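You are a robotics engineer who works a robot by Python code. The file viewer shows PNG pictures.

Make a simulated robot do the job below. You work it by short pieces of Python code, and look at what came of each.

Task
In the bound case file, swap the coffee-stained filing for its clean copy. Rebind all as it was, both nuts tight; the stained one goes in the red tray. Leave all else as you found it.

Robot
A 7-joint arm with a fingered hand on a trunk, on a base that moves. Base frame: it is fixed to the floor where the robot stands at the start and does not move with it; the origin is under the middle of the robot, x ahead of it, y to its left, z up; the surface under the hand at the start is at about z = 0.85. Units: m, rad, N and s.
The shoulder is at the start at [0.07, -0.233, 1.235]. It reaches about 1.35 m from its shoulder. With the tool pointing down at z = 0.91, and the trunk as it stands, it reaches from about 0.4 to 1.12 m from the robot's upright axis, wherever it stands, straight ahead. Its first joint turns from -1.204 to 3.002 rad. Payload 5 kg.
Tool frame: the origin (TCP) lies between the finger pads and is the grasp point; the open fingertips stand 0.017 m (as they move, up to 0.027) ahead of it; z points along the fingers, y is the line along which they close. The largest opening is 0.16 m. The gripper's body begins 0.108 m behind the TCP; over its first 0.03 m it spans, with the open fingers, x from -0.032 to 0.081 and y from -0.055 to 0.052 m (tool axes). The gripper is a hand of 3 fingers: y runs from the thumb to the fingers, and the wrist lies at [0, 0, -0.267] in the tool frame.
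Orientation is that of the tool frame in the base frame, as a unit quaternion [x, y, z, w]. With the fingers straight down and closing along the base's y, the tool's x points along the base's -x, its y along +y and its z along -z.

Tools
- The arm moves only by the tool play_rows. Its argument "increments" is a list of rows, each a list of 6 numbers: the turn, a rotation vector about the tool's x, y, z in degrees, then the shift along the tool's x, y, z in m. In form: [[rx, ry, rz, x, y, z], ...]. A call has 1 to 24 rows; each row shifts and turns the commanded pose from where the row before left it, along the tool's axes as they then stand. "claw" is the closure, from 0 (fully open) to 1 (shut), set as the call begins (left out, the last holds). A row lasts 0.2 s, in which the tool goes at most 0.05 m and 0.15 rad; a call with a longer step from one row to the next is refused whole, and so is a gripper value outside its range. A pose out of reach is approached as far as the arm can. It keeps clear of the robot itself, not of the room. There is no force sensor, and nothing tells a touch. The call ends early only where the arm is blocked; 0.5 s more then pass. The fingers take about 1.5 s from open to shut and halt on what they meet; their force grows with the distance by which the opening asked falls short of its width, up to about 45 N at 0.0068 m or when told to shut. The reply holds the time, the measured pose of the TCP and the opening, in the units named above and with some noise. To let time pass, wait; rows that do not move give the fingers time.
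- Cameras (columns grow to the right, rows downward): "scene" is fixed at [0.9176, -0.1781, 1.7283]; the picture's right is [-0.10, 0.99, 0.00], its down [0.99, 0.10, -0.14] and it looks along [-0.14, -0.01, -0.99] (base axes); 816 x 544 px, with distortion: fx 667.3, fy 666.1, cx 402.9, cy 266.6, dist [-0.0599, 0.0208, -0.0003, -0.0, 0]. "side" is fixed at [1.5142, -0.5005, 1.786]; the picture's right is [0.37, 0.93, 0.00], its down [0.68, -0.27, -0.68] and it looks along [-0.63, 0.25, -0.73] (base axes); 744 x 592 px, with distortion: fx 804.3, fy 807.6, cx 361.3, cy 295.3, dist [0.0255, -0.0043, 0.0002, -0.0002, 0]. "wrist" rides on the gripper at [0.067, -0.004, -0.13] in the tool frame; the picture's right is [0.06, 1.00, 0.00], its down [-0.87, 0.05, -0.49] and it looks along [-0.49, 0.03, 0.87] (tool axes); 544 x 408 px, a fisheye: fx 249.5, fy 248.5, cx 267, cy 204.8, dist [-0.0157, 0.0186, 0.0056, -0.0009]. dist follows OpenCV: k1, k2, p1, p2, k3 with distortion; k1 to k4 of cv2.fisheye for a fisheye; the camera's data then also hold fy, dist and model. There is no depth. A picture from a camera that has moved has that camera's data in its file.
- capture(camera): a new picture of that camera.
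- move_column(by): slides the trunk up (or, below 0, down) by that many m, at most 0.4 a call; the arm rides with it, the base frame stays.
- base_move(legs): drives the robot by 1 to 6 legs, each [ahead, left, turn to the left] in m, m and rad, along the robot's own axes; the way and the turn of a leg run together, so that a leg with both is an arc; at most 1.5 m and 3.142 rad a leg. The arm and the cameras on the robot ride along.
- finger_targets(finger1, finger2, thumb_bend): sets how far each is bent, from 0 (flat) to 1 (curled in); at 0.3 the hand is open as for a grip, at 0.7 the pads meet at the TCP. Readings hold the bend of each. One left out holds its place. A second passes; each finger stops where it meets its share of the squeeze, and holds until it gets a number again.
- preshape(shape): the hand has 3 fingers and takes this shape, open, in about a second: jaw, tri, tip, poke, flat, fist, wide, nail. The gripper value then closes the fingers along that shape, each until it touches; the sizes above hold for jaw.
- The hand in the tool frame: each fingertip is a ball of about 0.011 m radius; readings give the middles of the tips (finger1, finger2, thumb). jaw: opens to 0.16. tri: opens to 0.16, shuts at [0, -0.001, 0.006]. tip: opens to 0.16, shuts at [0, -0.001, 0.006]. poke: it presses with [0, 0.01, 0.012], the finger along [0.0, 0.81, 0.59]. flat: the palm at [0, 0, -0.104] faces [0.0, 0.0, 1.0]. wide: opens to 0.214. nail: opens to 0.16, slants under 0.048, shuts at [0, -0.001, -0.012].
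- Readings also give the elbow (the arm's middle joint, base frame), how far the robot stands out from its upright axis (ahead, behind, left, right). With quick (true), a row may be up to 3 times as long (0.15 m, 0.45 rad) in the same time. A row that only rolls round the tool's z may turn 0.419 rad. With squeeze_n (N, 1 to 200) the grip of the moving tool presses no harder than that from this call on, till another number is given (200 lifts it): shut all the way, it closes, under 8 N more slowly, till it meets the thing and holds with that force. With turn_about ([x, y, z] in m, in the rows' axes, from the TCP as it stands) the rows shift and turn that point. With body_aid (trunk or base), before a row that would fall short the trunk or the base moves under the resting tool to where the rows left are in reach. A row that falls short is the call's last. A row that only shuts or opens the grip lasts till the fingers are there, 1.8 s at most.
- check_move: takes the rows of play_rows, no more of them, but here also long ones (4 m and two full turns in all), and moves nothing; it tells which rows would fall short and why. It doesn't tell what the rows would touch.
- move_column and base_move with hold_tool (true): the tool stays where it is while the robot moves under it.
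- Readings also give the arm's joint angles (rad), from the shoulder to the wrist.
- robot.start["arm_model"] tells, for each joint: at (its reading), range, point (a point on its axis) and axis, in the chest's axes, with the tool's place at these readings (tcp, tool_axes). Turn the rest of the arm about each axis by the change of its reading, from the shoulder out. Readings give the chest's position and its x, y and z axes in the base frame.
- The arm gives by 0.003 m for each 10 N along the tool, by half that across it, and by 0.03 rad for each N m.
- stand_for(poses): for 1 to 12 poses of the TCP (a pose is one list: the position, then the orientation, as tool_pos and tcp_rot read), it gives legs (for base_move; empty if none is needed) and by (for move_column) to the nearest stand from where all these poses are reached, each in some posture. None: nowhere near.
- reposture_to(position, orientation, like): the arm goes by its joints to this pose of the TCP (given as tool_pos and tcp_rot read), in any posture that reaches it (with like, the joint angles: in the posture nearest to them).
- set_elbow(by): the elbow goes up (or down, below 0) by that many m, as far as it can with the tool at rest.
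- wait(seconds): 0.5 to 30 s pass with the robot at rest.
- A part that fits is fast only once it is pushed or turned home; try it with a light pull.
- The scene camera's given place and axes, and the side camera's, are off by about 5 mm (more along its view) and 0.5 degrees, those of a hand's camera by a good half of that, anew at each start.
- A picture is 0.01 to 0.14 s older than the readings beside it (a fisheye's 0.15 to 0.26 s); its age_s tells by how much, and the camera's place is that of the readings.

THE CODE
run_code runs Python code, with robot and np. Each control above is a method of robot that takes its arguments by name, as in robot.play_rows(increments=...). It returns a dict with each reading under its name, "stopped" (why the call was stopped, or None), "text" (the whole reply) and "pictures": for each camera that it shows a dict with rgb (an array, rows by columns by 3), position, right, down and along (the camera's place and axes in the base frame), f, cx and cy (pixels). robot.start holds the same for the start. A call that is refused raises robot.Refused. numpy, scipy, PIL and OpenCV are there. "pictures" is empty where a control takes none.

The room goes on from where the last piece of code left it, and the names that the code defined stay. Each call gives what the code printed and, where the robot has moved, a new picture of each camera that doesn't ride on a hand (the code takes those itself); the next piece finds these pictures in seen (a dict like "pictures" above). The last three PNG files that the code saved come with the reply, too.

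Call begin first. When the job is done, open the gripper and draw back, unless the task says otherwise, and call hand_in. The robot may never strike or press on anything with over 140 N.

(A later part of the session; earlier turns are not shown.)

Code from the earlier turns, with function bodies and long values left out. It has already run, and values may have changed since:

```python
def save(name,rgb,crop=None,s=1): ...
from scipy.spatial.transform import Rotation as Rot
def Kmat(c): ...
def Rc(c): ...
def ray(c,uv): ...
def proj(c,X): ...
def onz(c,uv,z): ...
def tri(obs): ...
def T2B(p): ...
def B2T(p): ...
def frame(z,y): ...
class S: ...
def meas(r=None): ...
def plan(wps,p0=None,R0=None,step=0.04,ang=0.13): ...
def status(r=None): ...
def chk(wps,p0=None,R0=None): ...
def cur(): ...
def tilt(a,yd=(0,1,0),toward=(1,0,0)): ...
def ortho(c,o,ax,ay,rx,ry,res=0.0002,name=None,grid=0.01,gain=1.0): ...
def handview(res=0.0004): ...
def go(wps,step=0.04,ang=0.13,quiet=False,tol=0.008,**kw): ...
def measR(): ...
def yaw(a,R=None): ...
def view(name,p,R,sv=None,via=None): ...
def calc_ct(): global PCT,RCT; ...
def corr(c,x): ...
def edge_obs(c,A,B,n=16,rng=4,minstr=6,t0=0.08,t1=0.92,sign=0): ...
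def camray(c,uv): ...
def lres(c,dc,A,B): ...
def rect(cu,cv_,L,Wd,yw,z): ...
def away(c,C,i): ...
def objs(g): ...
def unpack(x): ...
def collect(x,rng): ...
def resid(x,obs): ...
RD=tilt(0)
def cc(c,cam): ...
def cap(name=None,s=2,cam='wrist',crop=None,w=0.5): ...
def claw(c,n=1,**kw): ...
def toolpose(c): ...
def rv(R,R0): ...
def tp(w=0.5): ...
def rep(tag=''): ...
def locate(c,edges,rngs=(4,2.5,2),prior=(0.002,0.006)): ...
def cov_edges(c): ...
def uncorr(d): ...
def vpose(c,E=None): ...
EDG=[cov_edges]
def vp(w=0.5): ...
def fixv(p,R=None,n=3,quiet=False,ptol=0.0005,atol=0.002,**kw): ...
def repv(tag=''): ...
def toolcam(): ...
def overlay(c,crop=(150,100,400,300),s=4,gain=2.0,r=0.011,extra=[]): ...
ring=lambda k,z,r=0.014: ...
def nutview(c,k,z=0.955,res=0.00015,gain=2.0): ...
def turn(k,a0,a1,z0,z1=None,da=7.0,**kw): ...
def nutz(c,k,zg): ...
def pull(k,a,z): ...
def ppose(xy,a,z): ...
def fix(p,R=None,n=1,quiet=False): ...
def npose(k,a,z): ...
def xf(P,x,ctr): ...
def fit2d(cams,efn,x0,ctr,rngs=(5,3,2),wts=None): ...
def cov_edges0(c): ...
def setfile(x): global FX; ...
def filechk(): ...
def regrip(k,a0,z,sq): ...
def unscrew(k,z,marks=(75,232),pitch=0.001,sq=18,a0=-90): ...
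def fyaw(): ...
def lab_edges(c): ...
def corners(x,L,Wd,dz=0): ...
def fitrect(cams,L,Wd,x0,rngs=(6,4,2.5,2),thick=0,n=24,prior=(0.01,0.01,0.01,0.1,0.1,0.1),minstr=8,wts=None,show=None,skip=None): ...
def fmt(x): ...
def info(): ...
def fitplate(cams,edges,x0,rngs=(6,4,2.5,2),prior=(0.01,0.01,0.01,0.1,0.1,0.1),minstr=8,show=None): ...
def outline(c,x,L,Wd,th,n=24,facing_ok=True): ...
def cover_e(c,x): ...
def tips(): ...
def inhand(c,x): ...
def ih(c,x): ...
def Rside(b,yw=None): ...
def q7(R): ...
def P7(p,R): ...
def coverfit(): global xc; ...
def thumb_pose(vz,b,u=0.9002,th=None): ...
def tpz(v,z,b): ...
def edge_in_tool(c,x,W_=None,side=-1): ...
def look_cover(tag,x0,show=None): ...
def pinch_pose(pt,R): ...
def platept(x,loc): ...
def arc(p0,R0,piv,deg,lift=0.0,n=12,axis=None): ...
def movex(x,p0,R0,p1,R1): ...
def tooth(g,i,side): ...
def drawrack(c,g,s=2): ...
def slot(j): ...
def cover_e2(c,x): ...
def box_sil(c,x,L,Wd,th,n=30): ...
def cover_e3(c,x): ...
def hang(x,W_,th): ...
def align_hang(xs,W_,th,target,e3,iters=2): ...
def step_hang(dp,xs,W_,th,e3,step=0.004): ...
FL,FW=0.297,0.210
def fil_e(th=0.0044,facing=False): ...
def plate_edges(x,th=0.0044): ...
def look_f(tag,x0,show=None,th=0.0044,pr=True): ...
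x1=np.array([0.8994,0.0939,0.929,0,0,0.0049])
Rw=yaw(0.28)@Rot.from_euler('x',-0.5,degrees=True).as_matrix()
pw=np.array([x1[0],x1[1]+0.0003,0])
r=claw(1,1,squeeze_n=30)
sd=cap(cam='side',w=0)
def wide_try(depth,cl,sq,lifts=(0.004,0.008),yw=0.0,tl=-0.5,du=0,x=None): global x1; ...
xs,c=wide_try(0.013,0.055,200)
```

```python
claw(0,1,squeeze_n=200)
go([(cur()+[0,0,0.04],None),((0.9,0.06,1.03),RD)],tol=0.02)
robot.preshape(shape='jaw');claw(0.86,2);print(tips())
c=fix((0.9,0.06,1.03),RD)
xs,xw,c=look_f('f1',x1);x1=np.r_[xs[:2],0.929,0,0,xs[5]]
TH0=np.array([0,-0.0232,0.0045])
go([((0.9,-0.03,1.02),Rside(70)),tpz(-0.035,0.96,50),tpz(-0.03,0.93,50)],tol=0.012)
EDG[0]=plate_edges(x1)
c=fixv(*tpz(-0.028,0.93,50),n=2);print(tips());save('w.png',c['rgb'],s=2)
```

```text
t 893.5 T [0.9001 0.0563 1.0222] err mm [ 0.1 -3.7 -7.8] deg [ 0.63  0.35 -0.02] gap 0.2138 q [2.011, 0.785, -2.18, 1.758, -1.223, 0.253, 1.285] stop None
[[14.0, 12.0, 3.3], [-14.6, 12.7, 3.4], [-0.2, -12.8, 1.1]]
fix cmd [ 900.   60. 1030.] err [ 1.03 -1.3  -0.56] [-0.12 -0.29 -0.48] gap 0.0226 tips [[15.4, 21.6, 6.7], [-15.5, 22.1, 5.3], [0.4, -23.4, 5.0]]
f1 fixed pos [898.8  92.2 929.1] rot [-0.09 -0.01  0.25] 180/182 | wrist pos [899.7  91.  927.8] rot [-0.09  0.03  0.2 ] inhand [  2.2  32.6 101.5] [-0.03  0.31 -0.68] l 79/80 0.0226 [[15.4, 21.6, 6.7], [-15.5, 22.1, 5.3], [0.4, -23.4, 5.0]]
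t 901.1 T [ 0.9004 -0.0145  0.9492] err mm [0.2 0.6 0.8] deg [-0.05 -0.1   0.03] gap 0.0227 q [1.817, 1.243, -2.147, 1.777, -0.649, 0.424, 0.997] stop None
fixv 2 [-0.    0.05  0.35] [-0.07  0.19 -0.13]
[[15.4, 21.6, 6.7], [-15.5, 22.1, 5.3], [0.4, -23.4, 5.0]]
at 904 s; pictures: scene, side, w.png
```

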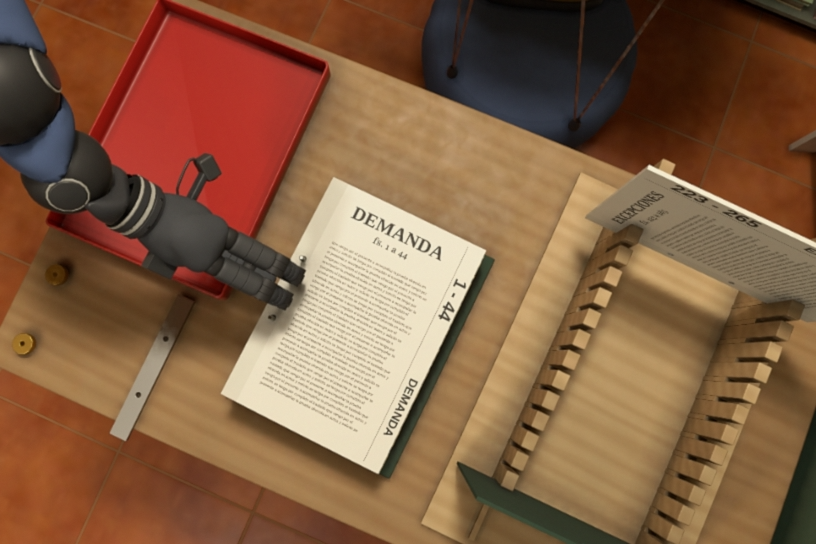

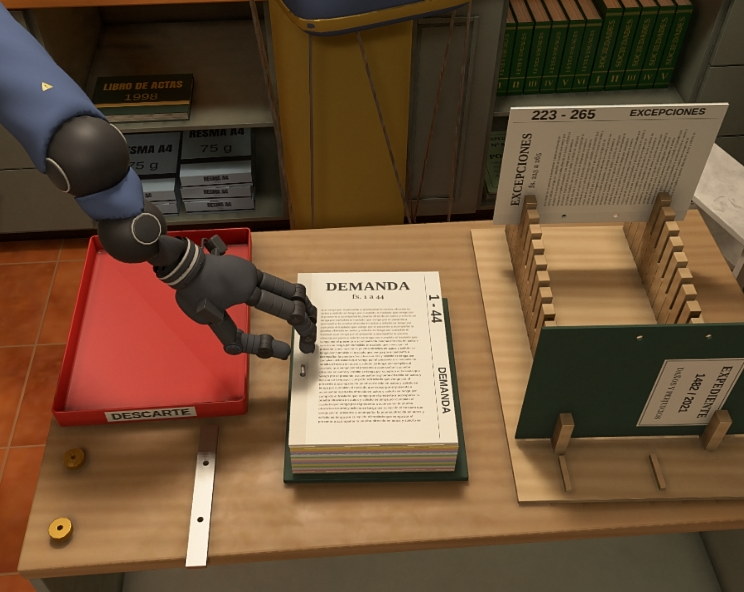

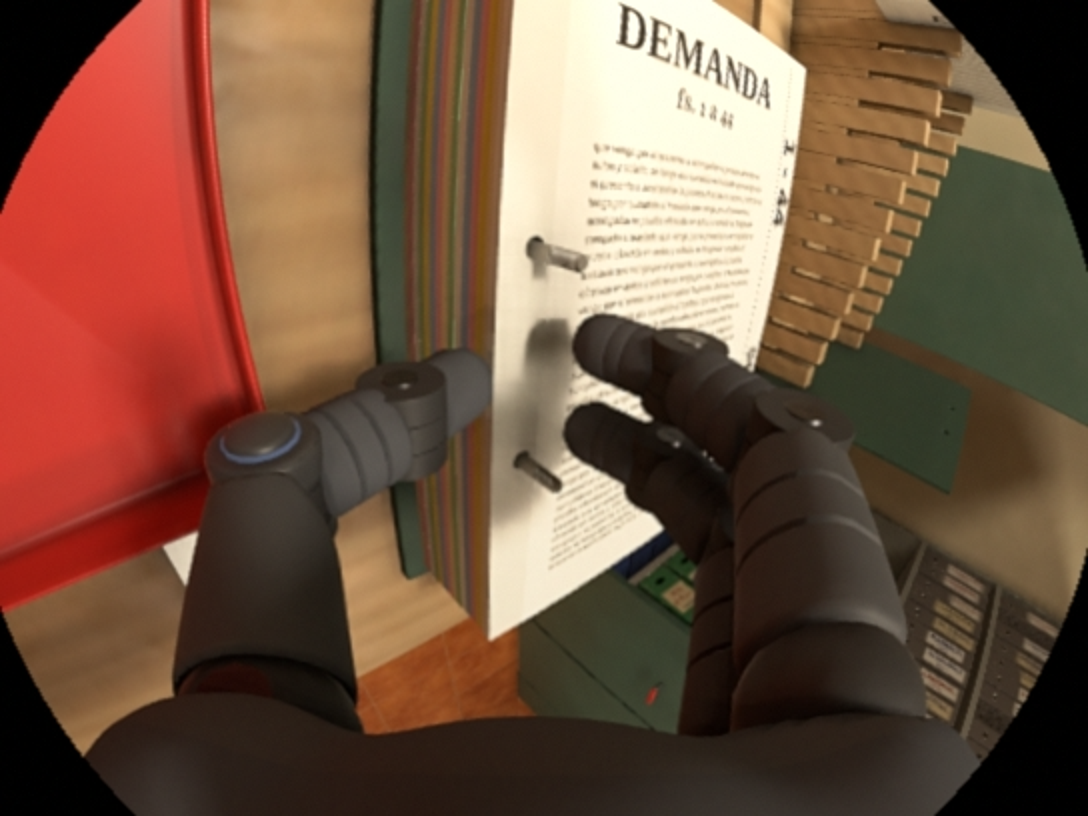

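```python
c=cap('w.png');sd=cap('sd.png',cam='side',w=0);sc=cap('sc.png',cam='scene',w=0)
status();print(tips())
```

```text
t 904.3 T [ 0.899  -0.0118  0.9469] err mm [-1.2  1.4 -1.5] deg [-0.08  0.04 -0.04] gap 0.0227 q [1.813, 1.241, -2.143, 1.778, -0.649, 0.424, 1.004] stop None
[[15.4, 21.6, 6.7], [-15.5, 22.1, 5.3], [0.4, -23.4, 5.0]]
at 904 s; pictures: scene, side, w.png, sd.png, sc.png
```

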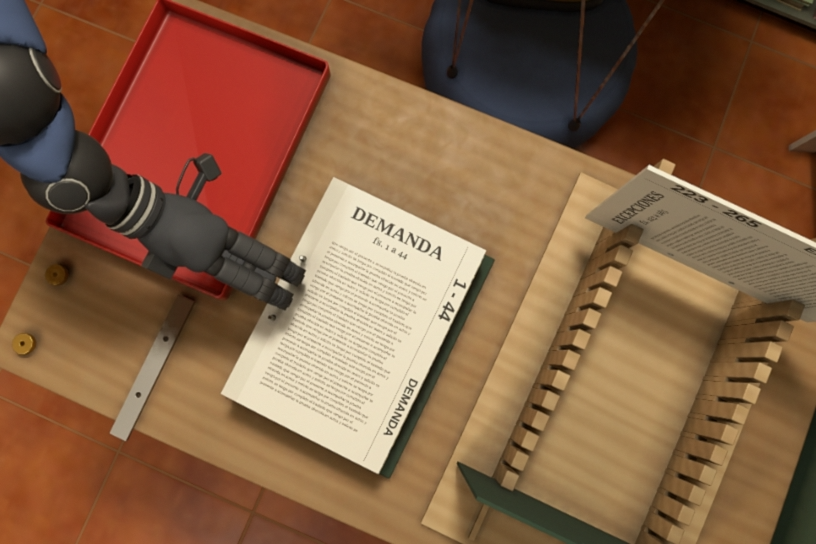

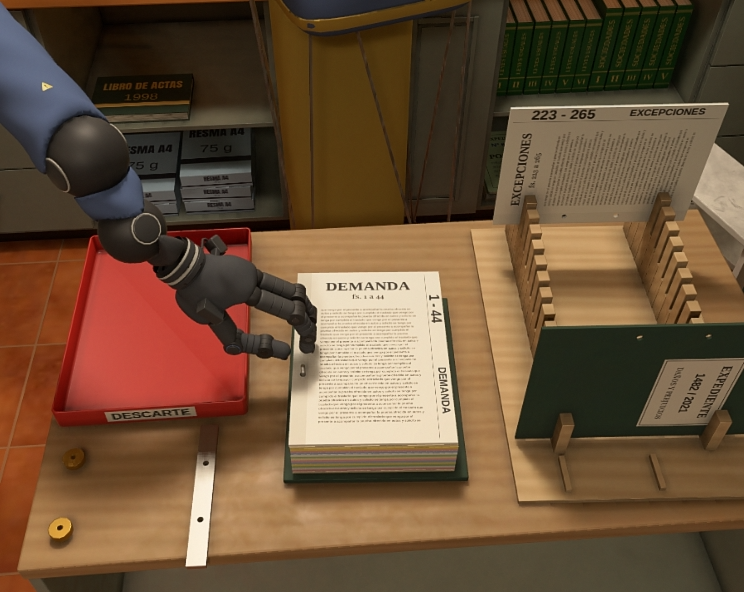

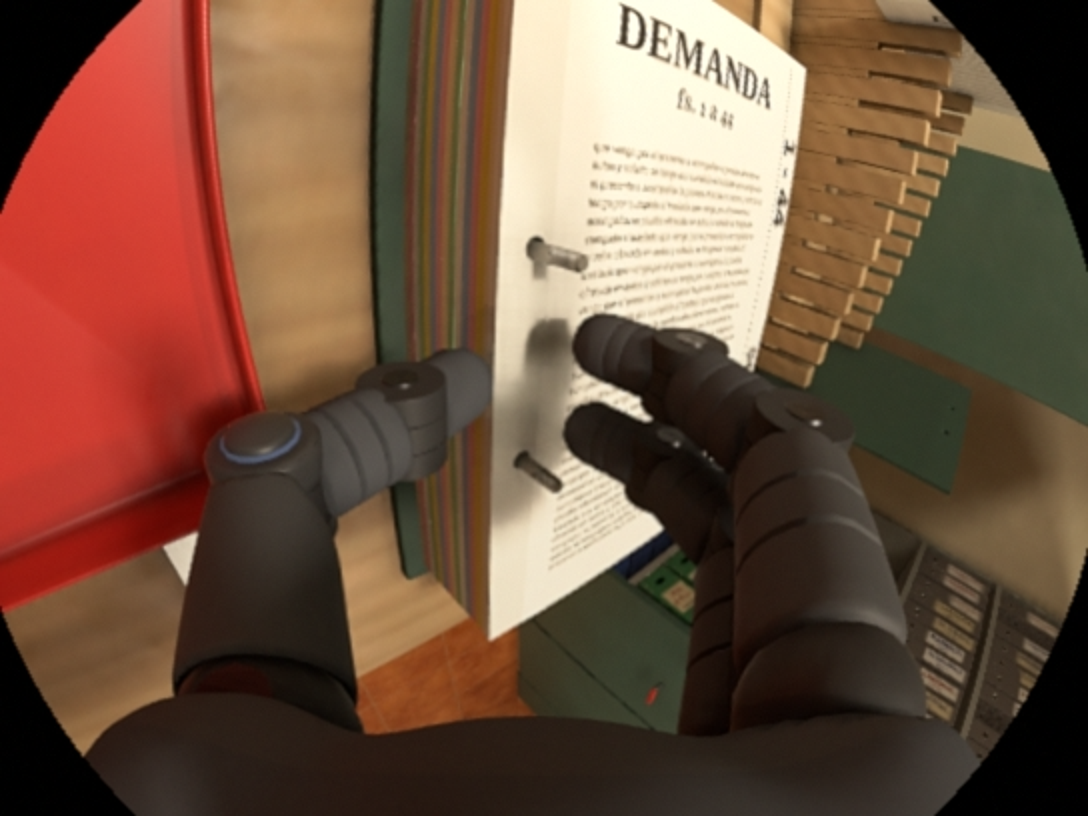

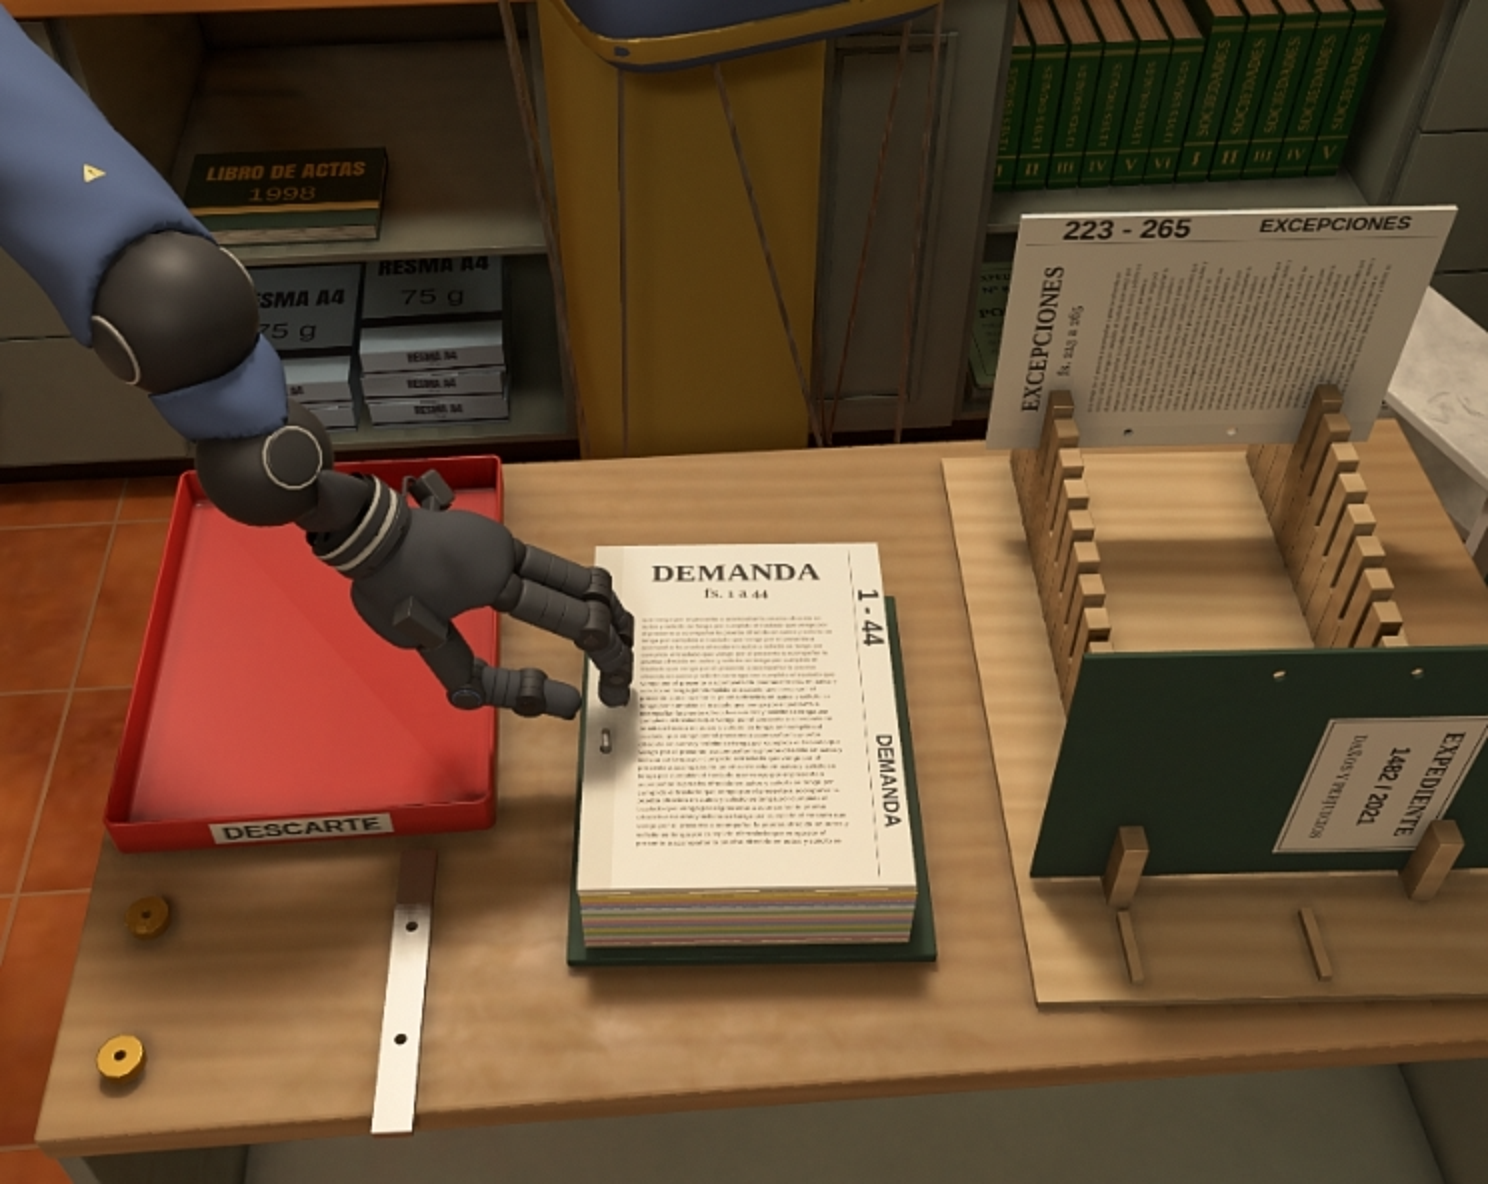

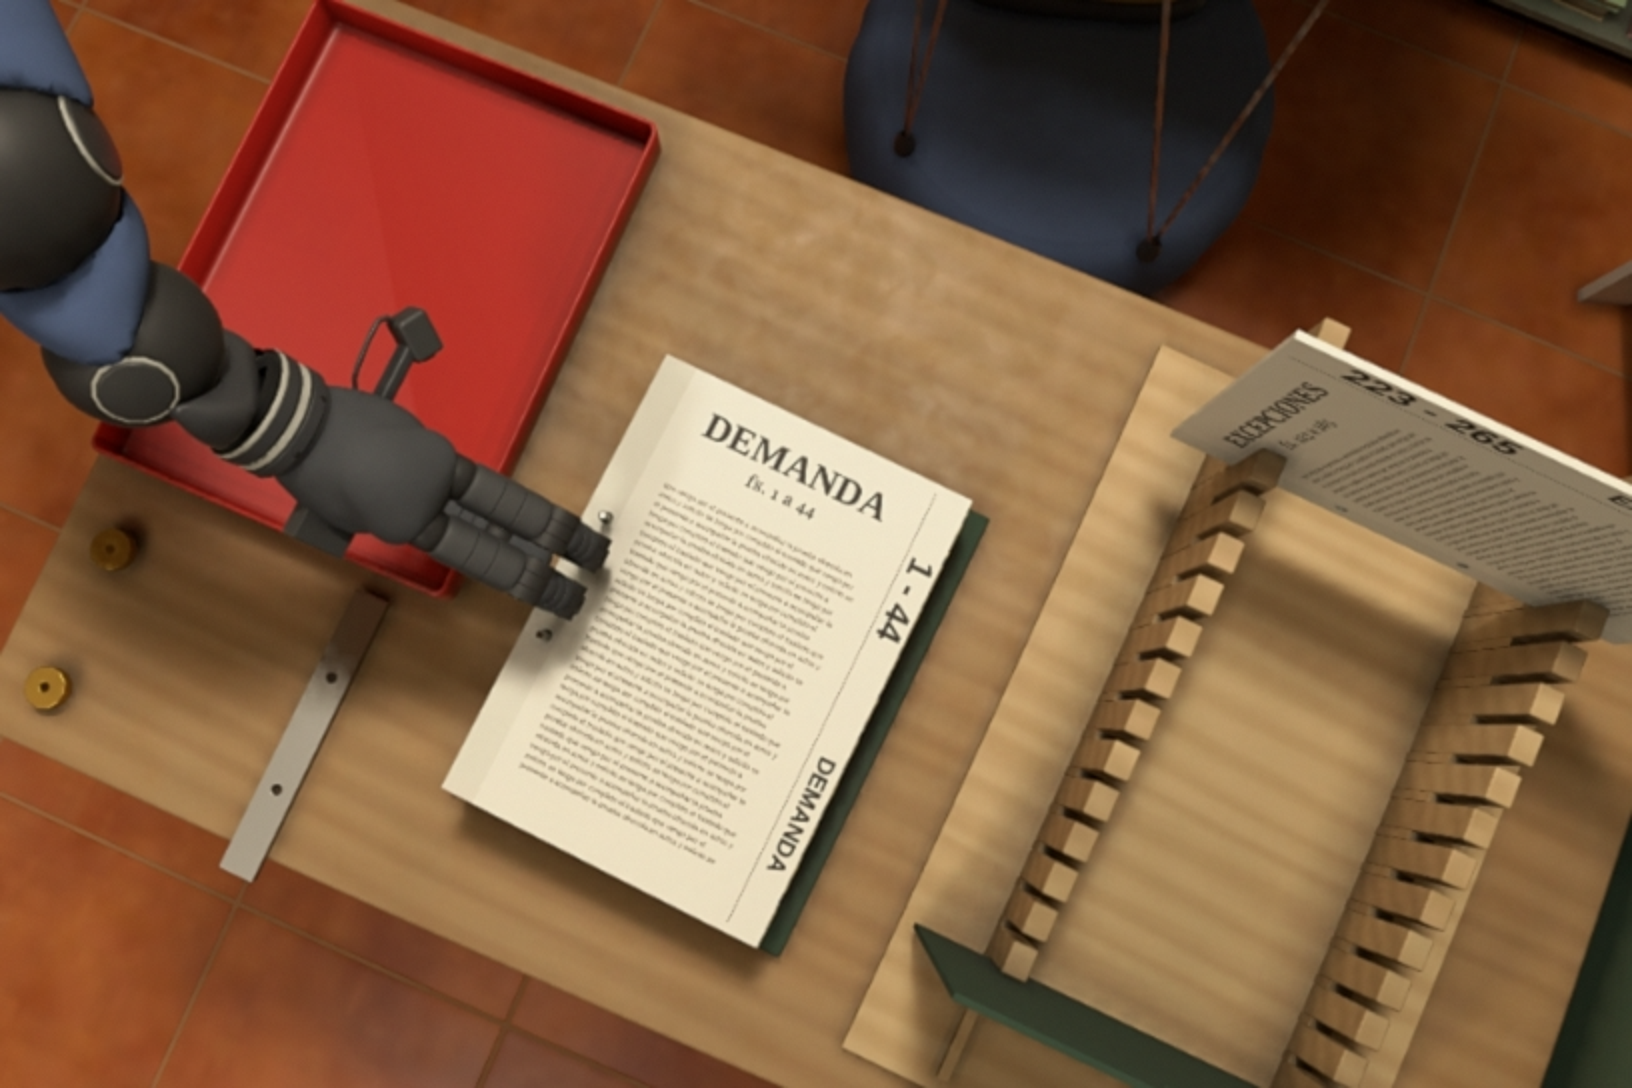

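```python
def thumbpos(c=None):
    p,R,c=vp();t=np.array(S.last['fingertips'][2])*[0,1,1]
    return p+B2T(R@t),c
sd0=cap(cam='side',w=0);sc0=cap(cam='scene',w=0)
xs=fitplate([sd0,sc0],fil_e(),x1,rngs=(4,2.5,2));print(fmt(xs),info())
print(thumbpos()[0])
fixv(*tpz(-0.028,0.930,50))
for v in (-0.024,-0.022,-0.020,-0.0189):
    go([tpz(v,0.930,50)],step=0.002,quiet=True)
    xs,xw,c=look_f('v=%.4f'%v,xs)
    print('   tool',np.round((B2T(toolpose(c)[0])-cur())*1000,1))
save('w.png',c['rgb'],(150,100,400,300),4)
```

```text
pos [898.8  92.2 929.3] rot [-0.12 -0.05  0.27] sd [0.07 0.05 0.19] [0.1  0.1  0.02] inl 202/208
[ 0.9001 -0.0278  0.9298]
fixv 3 [-0.13 -0.46  0.31] [ 0.16 -0.19 -0.13]
v=-0.0240 fixed pos [898.8  92.2 929.4] rot [-0.12 -0.07  0.26] 202/208 | wrist pos [899.8  91.  929.7] rot [ 0.15 -0.25  0.35] inhand [ 1.3 64.5 80.7] [40.11  0.18  0.03] l 61/61 0.0227 [[15.4, 21.6, 6.7], [-15.5, 22.1, 5.3], [0.4, -23.4, 5.0]]
   tool [ 1.4 -1.2  1.3]
v=-0.0220 fixed pos [898.9  92.7 929. ] rot [-0.13  0.07  0.26] 203/205 | wrist pos [899.7  92.2 928.6] rot [-0.07 -0.11  0.27] inhand [ 1.2 63.5 80.4] [40.12  0.21  0.01] l 61/61 0.0227 [[15.4, 21.6, 6.7], [-15.5, 22.1, 5.3], [0.4, -23.4, 5.0]]
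   tool [ 1.  -1.   0.8]
v=-0.0200 fixed pos [898.9  94.  928.9] rot [-0.1   0.09  0.27] 202/203 | wrist pos [898.1  93.3 927.6] rot [-0.12 -0.2   0.25] inhand [ 1.4 63.7 79.7] [40.1   0.23 -0.01] l 60/60 0.022 [[15.4, 21.6, 6.7], [-15.5, 22.1, 5.3], [0.4, -23.4, 5.0]]
   tool [-0.4 -1.6 -0.7]
v=-0.0189 fixed pos [898.9  94.  928.9] rot [-0.1   0.1   0.26] 201/203 | wrist pos [898.2  93.3 927.6] rot [-0.13 -0.17  0.23] inhand [ 1.7 63.2 79.7] [40.08  0.23  0.  ] l 60/60 0.0221 [[15.4, 21.6, 6.7], [-15.5, 22.1, 5.3], [0.4, -23.4, 5.0]]
   tool [-0.1 -2.3 -0.2]
at 912 s; pictures: scene, side, w.png
```

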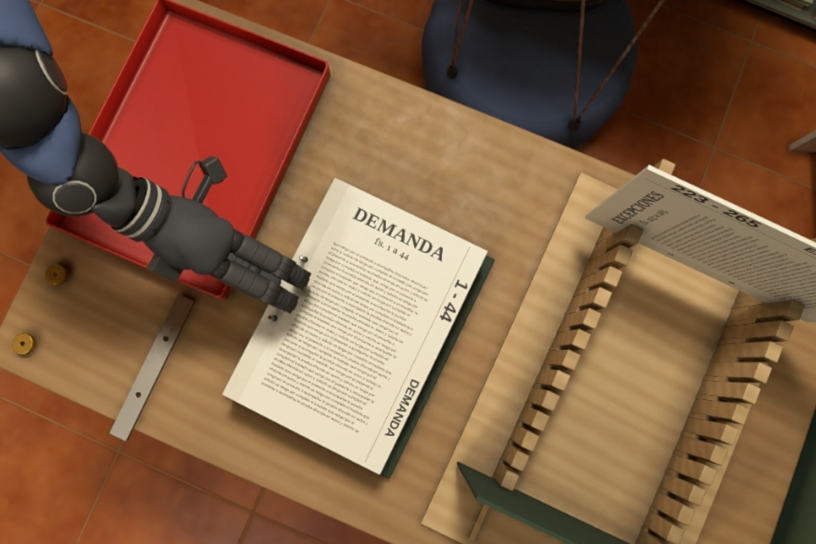

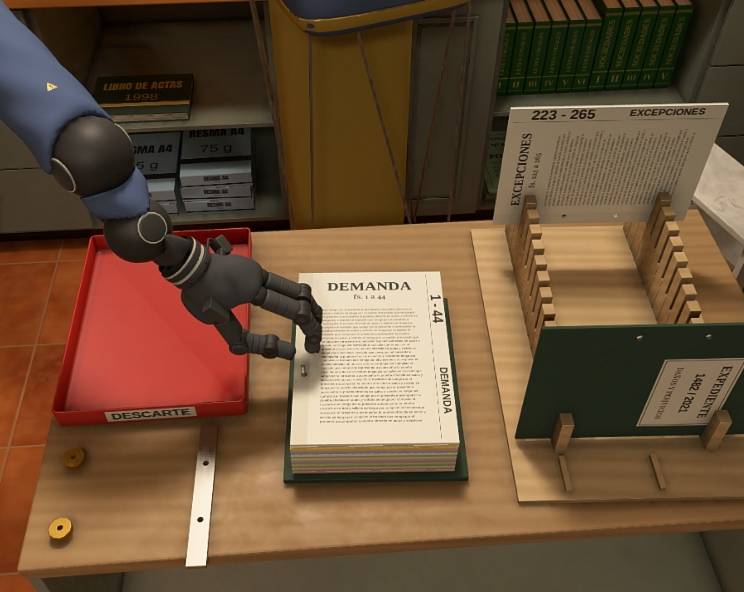

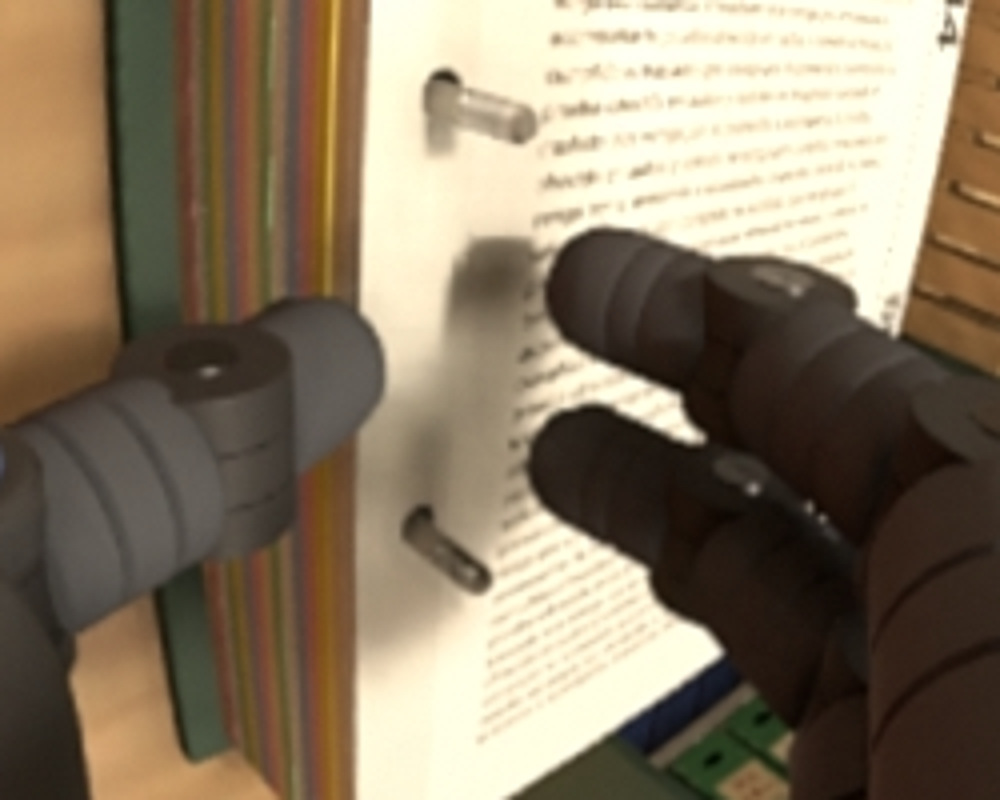

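```python
def spine(x): return np.round(platept(x,[0,-FW/2,0])*1000,1)
for z in (0.933,0.936,0.940):
    go([tpz(-0.0187,z,50)],step=0.0015,quiet=True)
    xs,xw,c=look_f('z=%.4f'%z,xs)
    print('   tool',np.round((B2T(toolpose(c)[0])-cur())*1000,1),'spine',spine(xs))
save('w.png',c['rgb'],(150,100,400,300),4)
```

```text
z=0.9330 fixed pos [898.9  94.  928.9] rot [-0.1   0.1   0.26] 202/204 | wrist pos [898.7  94.4 928. ] rot [-0.1  -0.21  0.27] inhand [ 0.3 62.  80.5] [39.97 -0.02  0.22] l 61/61 0.0231 [[15.4, 21.6, 6.7], [-15.5, 22.1, 5.3], [0.6, -22.4, 5.0]]
   tool [-0.3 -0.9 -1.3] spine [899.4 -11.  929.1]
z=0.9360 fixed pos [898.9  94.  928.9] rot [-0.1   0.1   0.26] 201/202 | wrist pos [898.3  93.2 928. ] rot [-0.08 -0.08  0.26] inhand [-0.1 60.2 82.5] [40.05  0.01  0.26] l 62/63 0.0216 [[15.4, 21.6, 6.7], [-15.5, 22.1, 5.3], [-0.2, -21.8, 5.2]]
   tool [-1.2 -2.1 -1.8] spine [899.4 -11.  929.1]
z=0.9400 fixed pos [898.9  94.  929. ] rot [-0.08  0.1   0.27] 200/203 | wrist pos [898.4  94.6 928.4] rot [-0.01 -0.08  0.37] inhand [-0.1 56.5 85.8] [40.13  0.01  0.25] l 62/62 0.0218 [[15.4, 21.6, 6.7], [-15.5, 22.1, 5.3], [-0.2, -23.3, 5.5]]
   tool [-0.9 -0.1 -0.8] spine [899.4 -11.  929.2]
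at 916 s; pictures: scene, side, w.png
```

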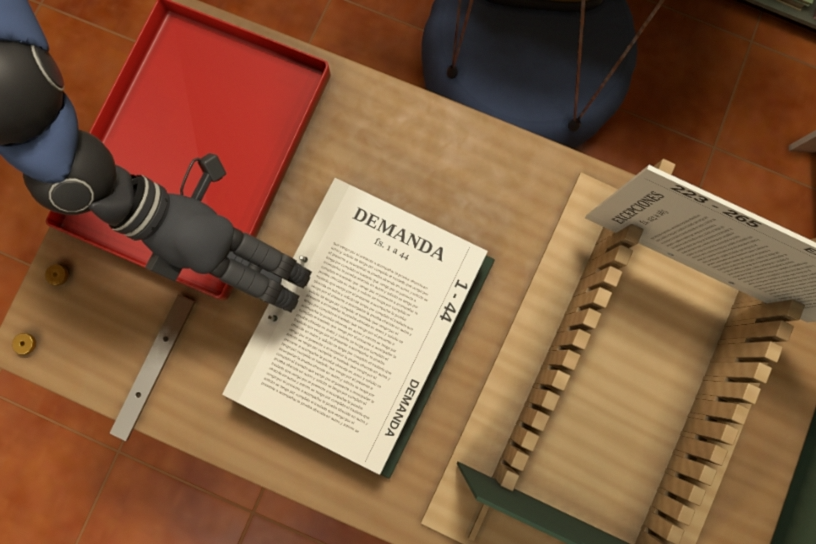

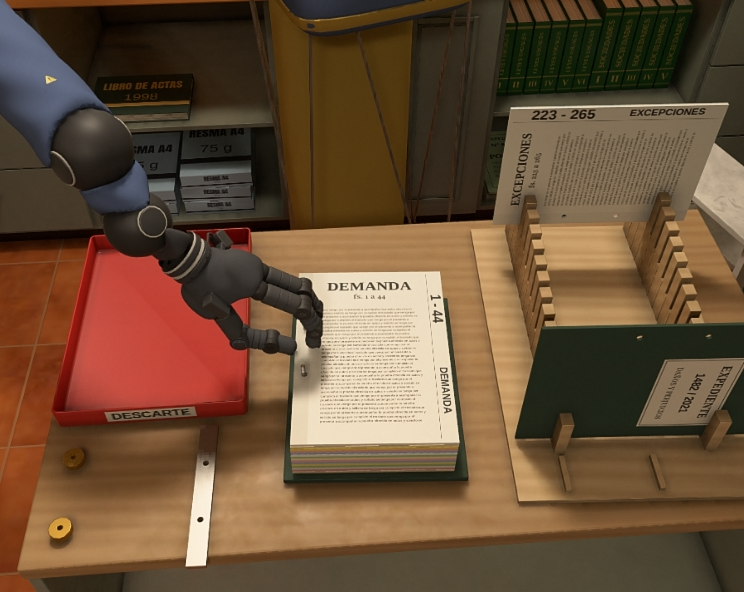

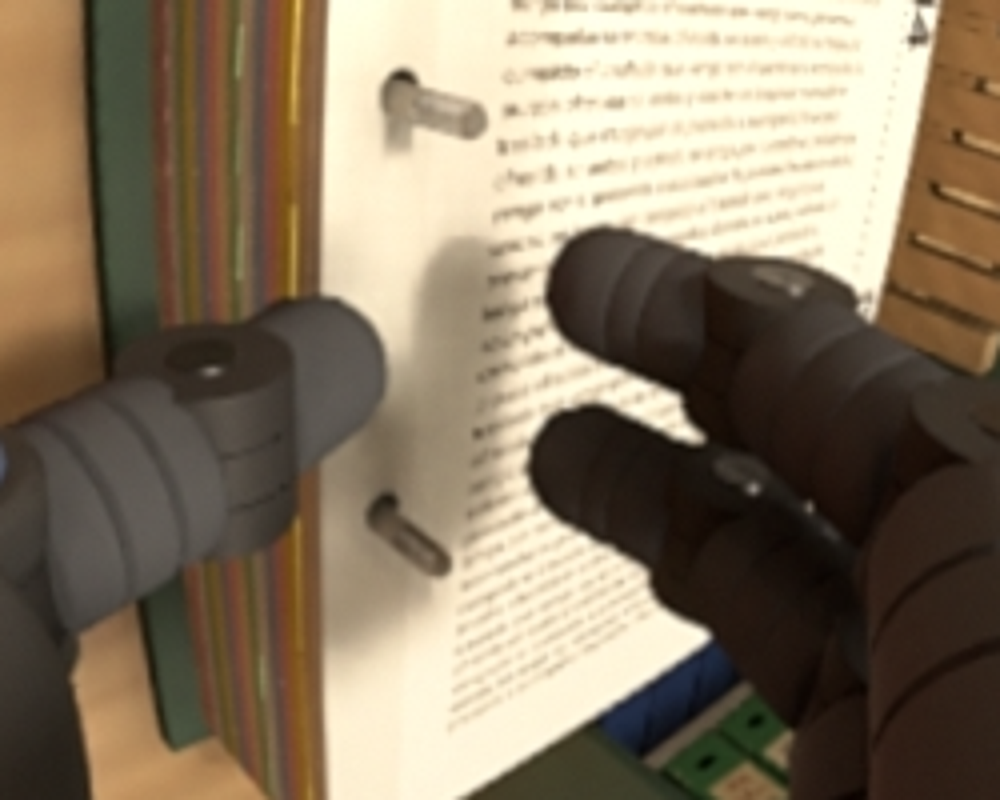

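```python
EDG[0]=plate_edges(xs)
go([tpz(-0.026,0.940,50),tpz(-0.026,0.9275,50)],step=0.004,quiet=True)
fixv(*tpz(-0.024,0.9275,50))
def rel(c,xs):
    "thumb ball centre relative to the spine top edge, from the wrist picture"
    xw=fitplate([c],fil_e(),xs,rngs=(8,5,3,2));p,R=toolpose(c);t=B2T(p+R@TH0)
    return np.round((t-platept(xw,[0,-FW/2,0]))*1000,1)
for v in (-0.021,-0.019,-0.018,-0.017):
    go([tpz(v,0.9275,50)],step=0.002,quiet=True)
    xs,xw,c=look_f('v=%.4f'%v,xs,pr=False)
    print(v,'tool',np.round((B2T(toolpose(c)[0])-cur())*1000,1),np.round(rv(toolpose(c)[1],S.R),2),'spine',spine(xs),'rel',rel(c,xs),tips()[2])
save('w.png',c['rgb'],(150,100,400,300),4)
```

```text
fixv 3 [-0.43  0.22  0.33] [ 0.01  0.13 -0.26]
-0.021 tool [-0.7 -2.3  0.3] [ 0.05 -0.15 -0.24] spine [899.4 -11.  929.1] rel [  0.6 -10.6  -1.3] [0.3, -22.7, 5.3]
-0.019 tool [-1.5 -1.2  1.2] [ 0.06 -0.02 -0.28] spine [899.4 -11.  929.1] rel [ 0.6 -9.1 -0.7] [0.6, -23.5, 5.1]
-0.018 tool [-0.7 -2.2 -0.1] [-0.12 -0.04 -0.37] spine [899.4 -11.  929.1] rel [ 0.6 -8.9 -1. ] [0.6, -23.5, 5.1]
-0.017 tool [-0.7 -3.3 -0.4] [-0.14 -0.03 -0.37] spine [899.4 -11.  929.1] rel [ 0.5 -9.  -1.1] [0.5, -22.5, 5.1]
at 926 s; pictures: scene, side, w.png
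```

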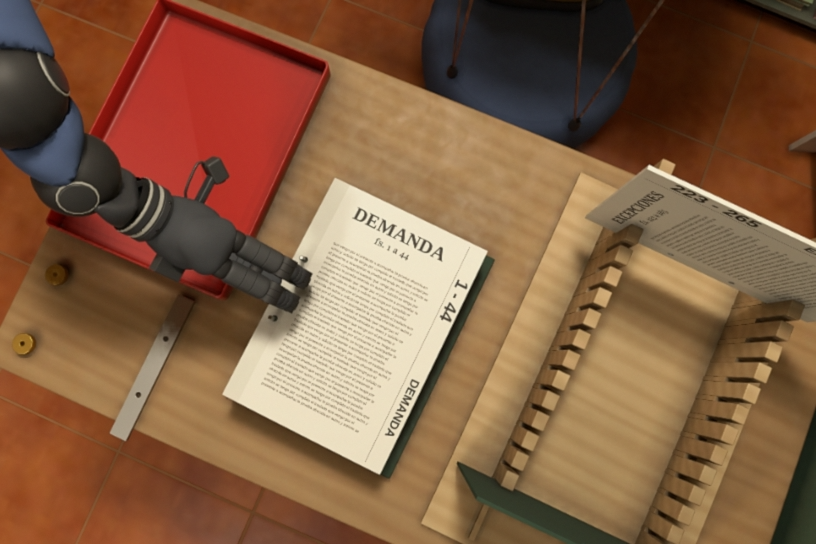

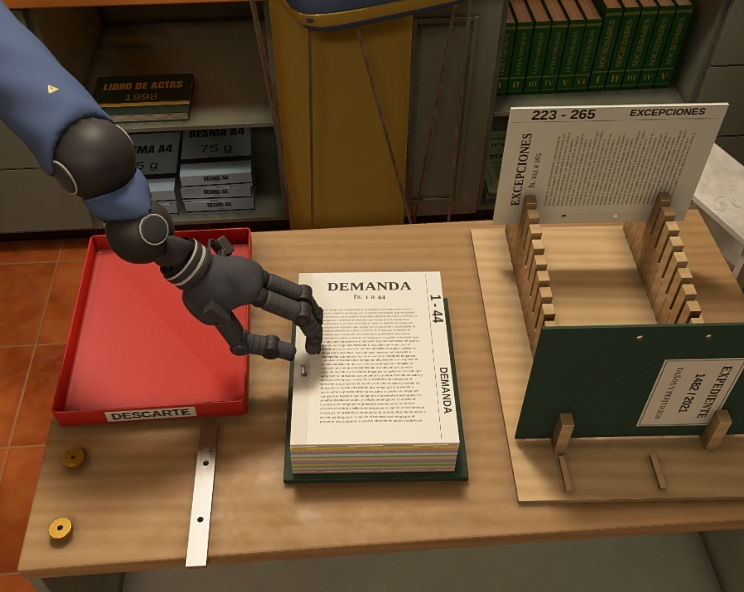

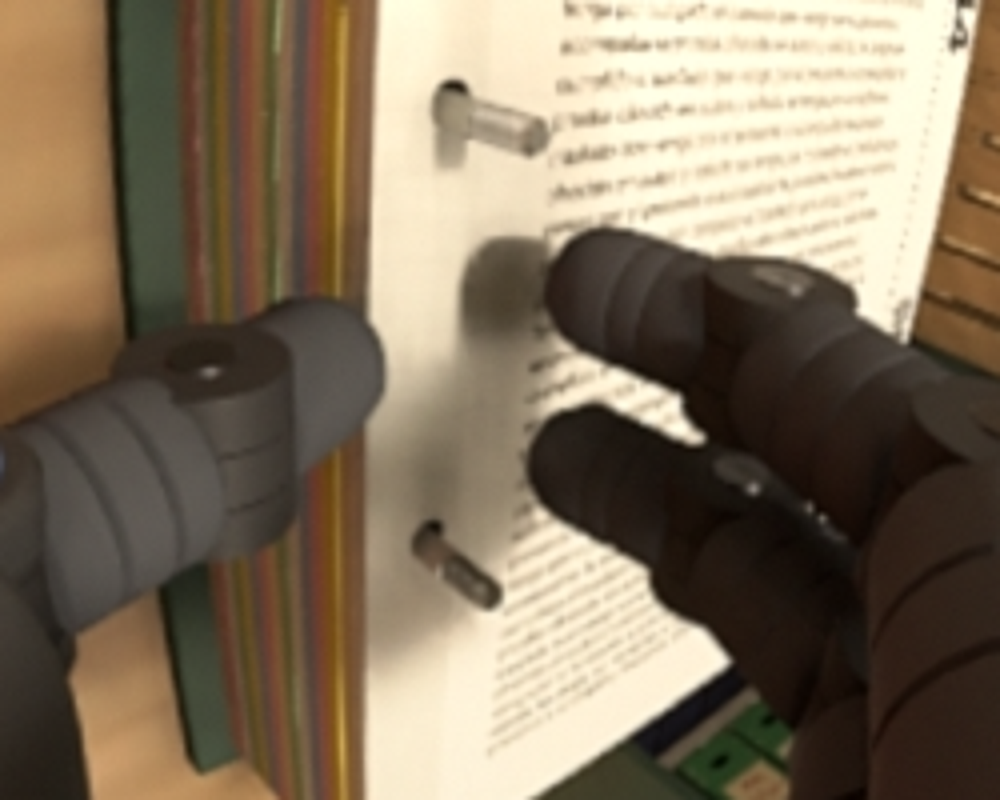

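```python
for z,b in ((0.930,48),(0.933,45),(0.936,42)):
    go([tpz(-0.017,z,b)],step=0.0015,ang=0.02,quiet=True)
    xs,xw,c=look_f('',xs,pr=False)
    print(z,'tool',np.round((B2T(toolpose(c)[0])-cur())*1000,1),np.round(rv(toolpose(c)[1],S.R),2),'spine',spine(xs),'rel',rel(c,xs),tips()[2])
save('w.png',c['rgb'],(150,100,400,300),4)
```

```text
0.93 tool [-0.9 -1.9 -1.6] [-0.23  0.26 -0.43] spine [899.3 -11.  929.1] rel [ 0.3 -8.2  0.6] [-0.2, -23.0, 4.8]
0.933 tool [ 1.  -3.2  1.2] [-0.37  0.09 -0.24] spine [899.5 -10.9 929.1] rel [ 0.4 -8.6  5.7] [0.2, -21.2, 4.0]
0.936 tool [-0.2 -1.3 -0.3] [-0.07 -0.26 -0.18] spine [899.4 -11.  929.1] rel [ 0.4 -7.5  8.1] [0.2, -23.6, 5.7]
at 930 s; pictures: scene, side, w.png
```

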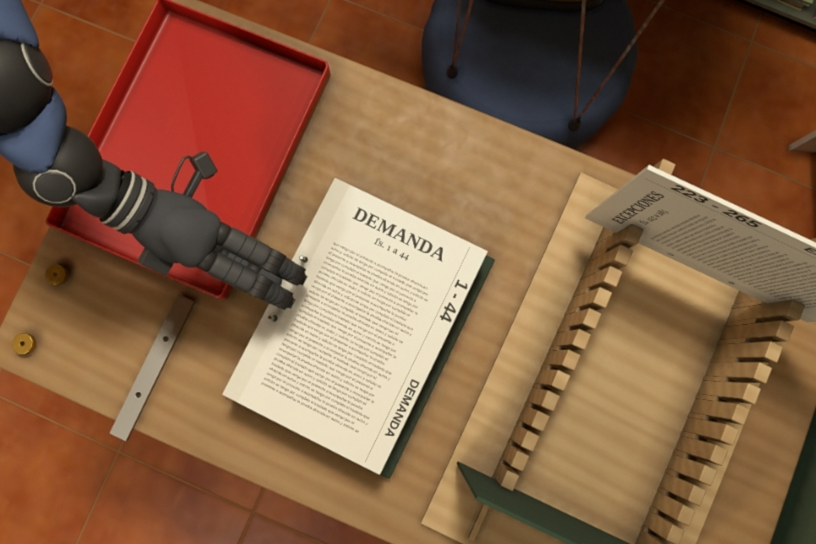

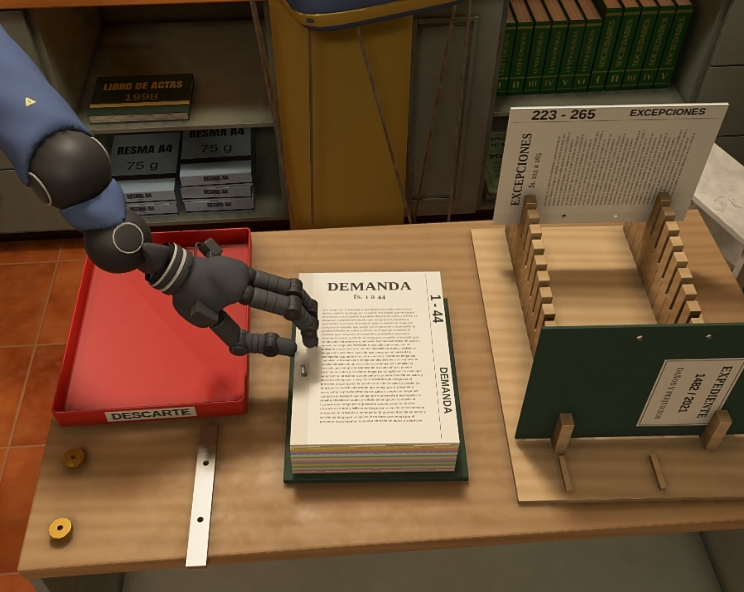

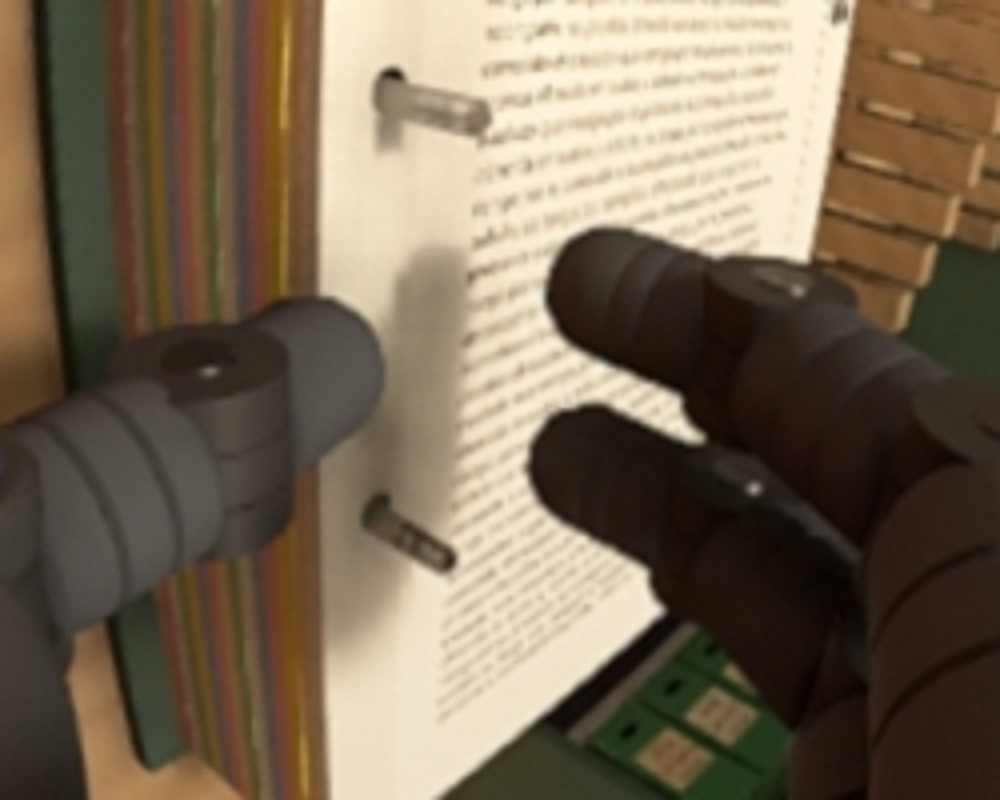

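```python
go([tpz(-0.035,0.938,45),tpz(-0.040,0.95,50)],step=0.006,quiet=True)
r=S.last;print([k for k in r.keys()]);print({k:r[k] for k in r if 'bend' in k or 'finger' in k})
r=robot.finger_targets(finger1=0.3,finger2=0.3);S.last=r;print(r['text'])
def tpu(u,v,z,b): return thumb_pose((v,z),b,u=u,th=TH0)
chk([tpu(1.03,-0.04,0.95,55),tpu(1.03,-0.02,0.892,58),tpu(0.77,-0.04,0.93,55)])
```

```text
['stopped', 'text', 't', 'tool_pos', 'tcp_rot', 'finger_gap', 'shape', 'bend', 'fingertips', 'joint angles', 'elbow', "joints allow a turn about the tool's z of", 'trunk travel left (down, up)', 'robot x, y, heading', 'stands out', 'chest position', 'chest axes', 'pictures']
{'finger_gap': 0.0223, 'bend': [0.64, 0.64, 0.64], 'fingertips': [[0.0154, 0.0216, 0.0067], [-0.0155, 0.0221, 0.0053], [-0.0005, -0.0227, 0.0044]]}
t: 933.2
tool_pos: [0.8308, -0.3462, 0.9682]
tcp_rot: [0.171, 0.924, 0.336, 0.062]
finger_gap: 0.0897
shape: fingers
bend: [0.35, 0.35, 0.65]
fingertips: [[0.0158, 0.0809, 0.008], [-0.015, 0.0814, 0.0078], [-0.0005, -0.0227, 0.0044]]
joint angles: [1.763, 1.276, -2.04, 1.778, -0.719, 0.428, 0.977]
elbow: [0.3457, -0.6817, 1.3819]
trunk travel left (down, up): [-0.745, 0.195]
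robot x, y, heading: [0.0799, 0.081, -0.001]
stands out: [0.804, 0.28, 0.28, 0.857]
chest position: [0.0859, 0.0725, 1.3591]
chest axes: [[1.0, -0.0012, -0.0034], [0.0012, 1.0, 0.0059], [0.0034, -0.006, 1.0]]
every row is in reach
fingertips at the last pose, as now bent (base frame): [[0.721, -0.225, 0.986], [0.749, -0.236, 0.987], [0.704, -0.312, 0.929]]
at 933 s; pictures: scene, side
```

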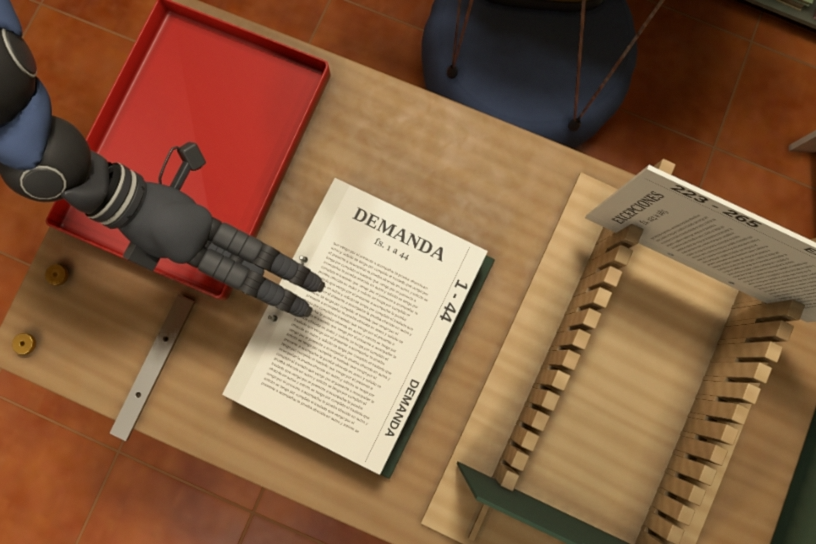

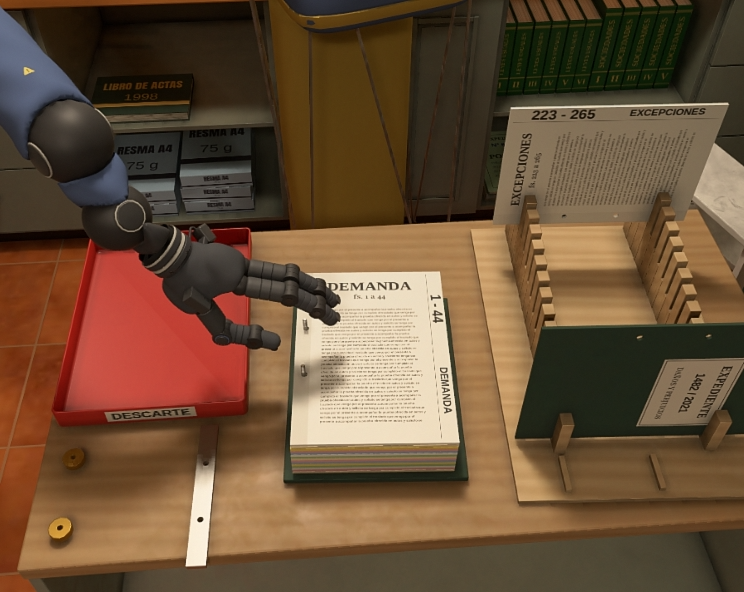

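```python
go([tpu(1.035,-0.040,0.95,45),tpu(1.035,-0.034,0.8935,45)],step=0.02,quiet=True)
print(tips())
EDG[0]=plate_edges(xs)
c=repv('corner');save('w.png',c['rgb'],None,2)
sd=cap(cam='side',w=0);save('sd.png',sd['rgb'],(220,380,500,520),5)
```

```text
[[15.0, 90.8, 6.2], [-14.1, 91.2, 5.9], [-0.5, -22.7, 4.4]]
corner cmd [1034.9  -20.8  913.1] err [-1.75 -1.07  1.48] [-0.13  0.19 -0.35] gap 0.1003 tips [[15.0, 90.8, 6.2], [-14.1, 91.2, 5.9], [-0.5, -22.7, 4.4]]
at 936 s; pictures: scene, side, w.png, sd.png
```

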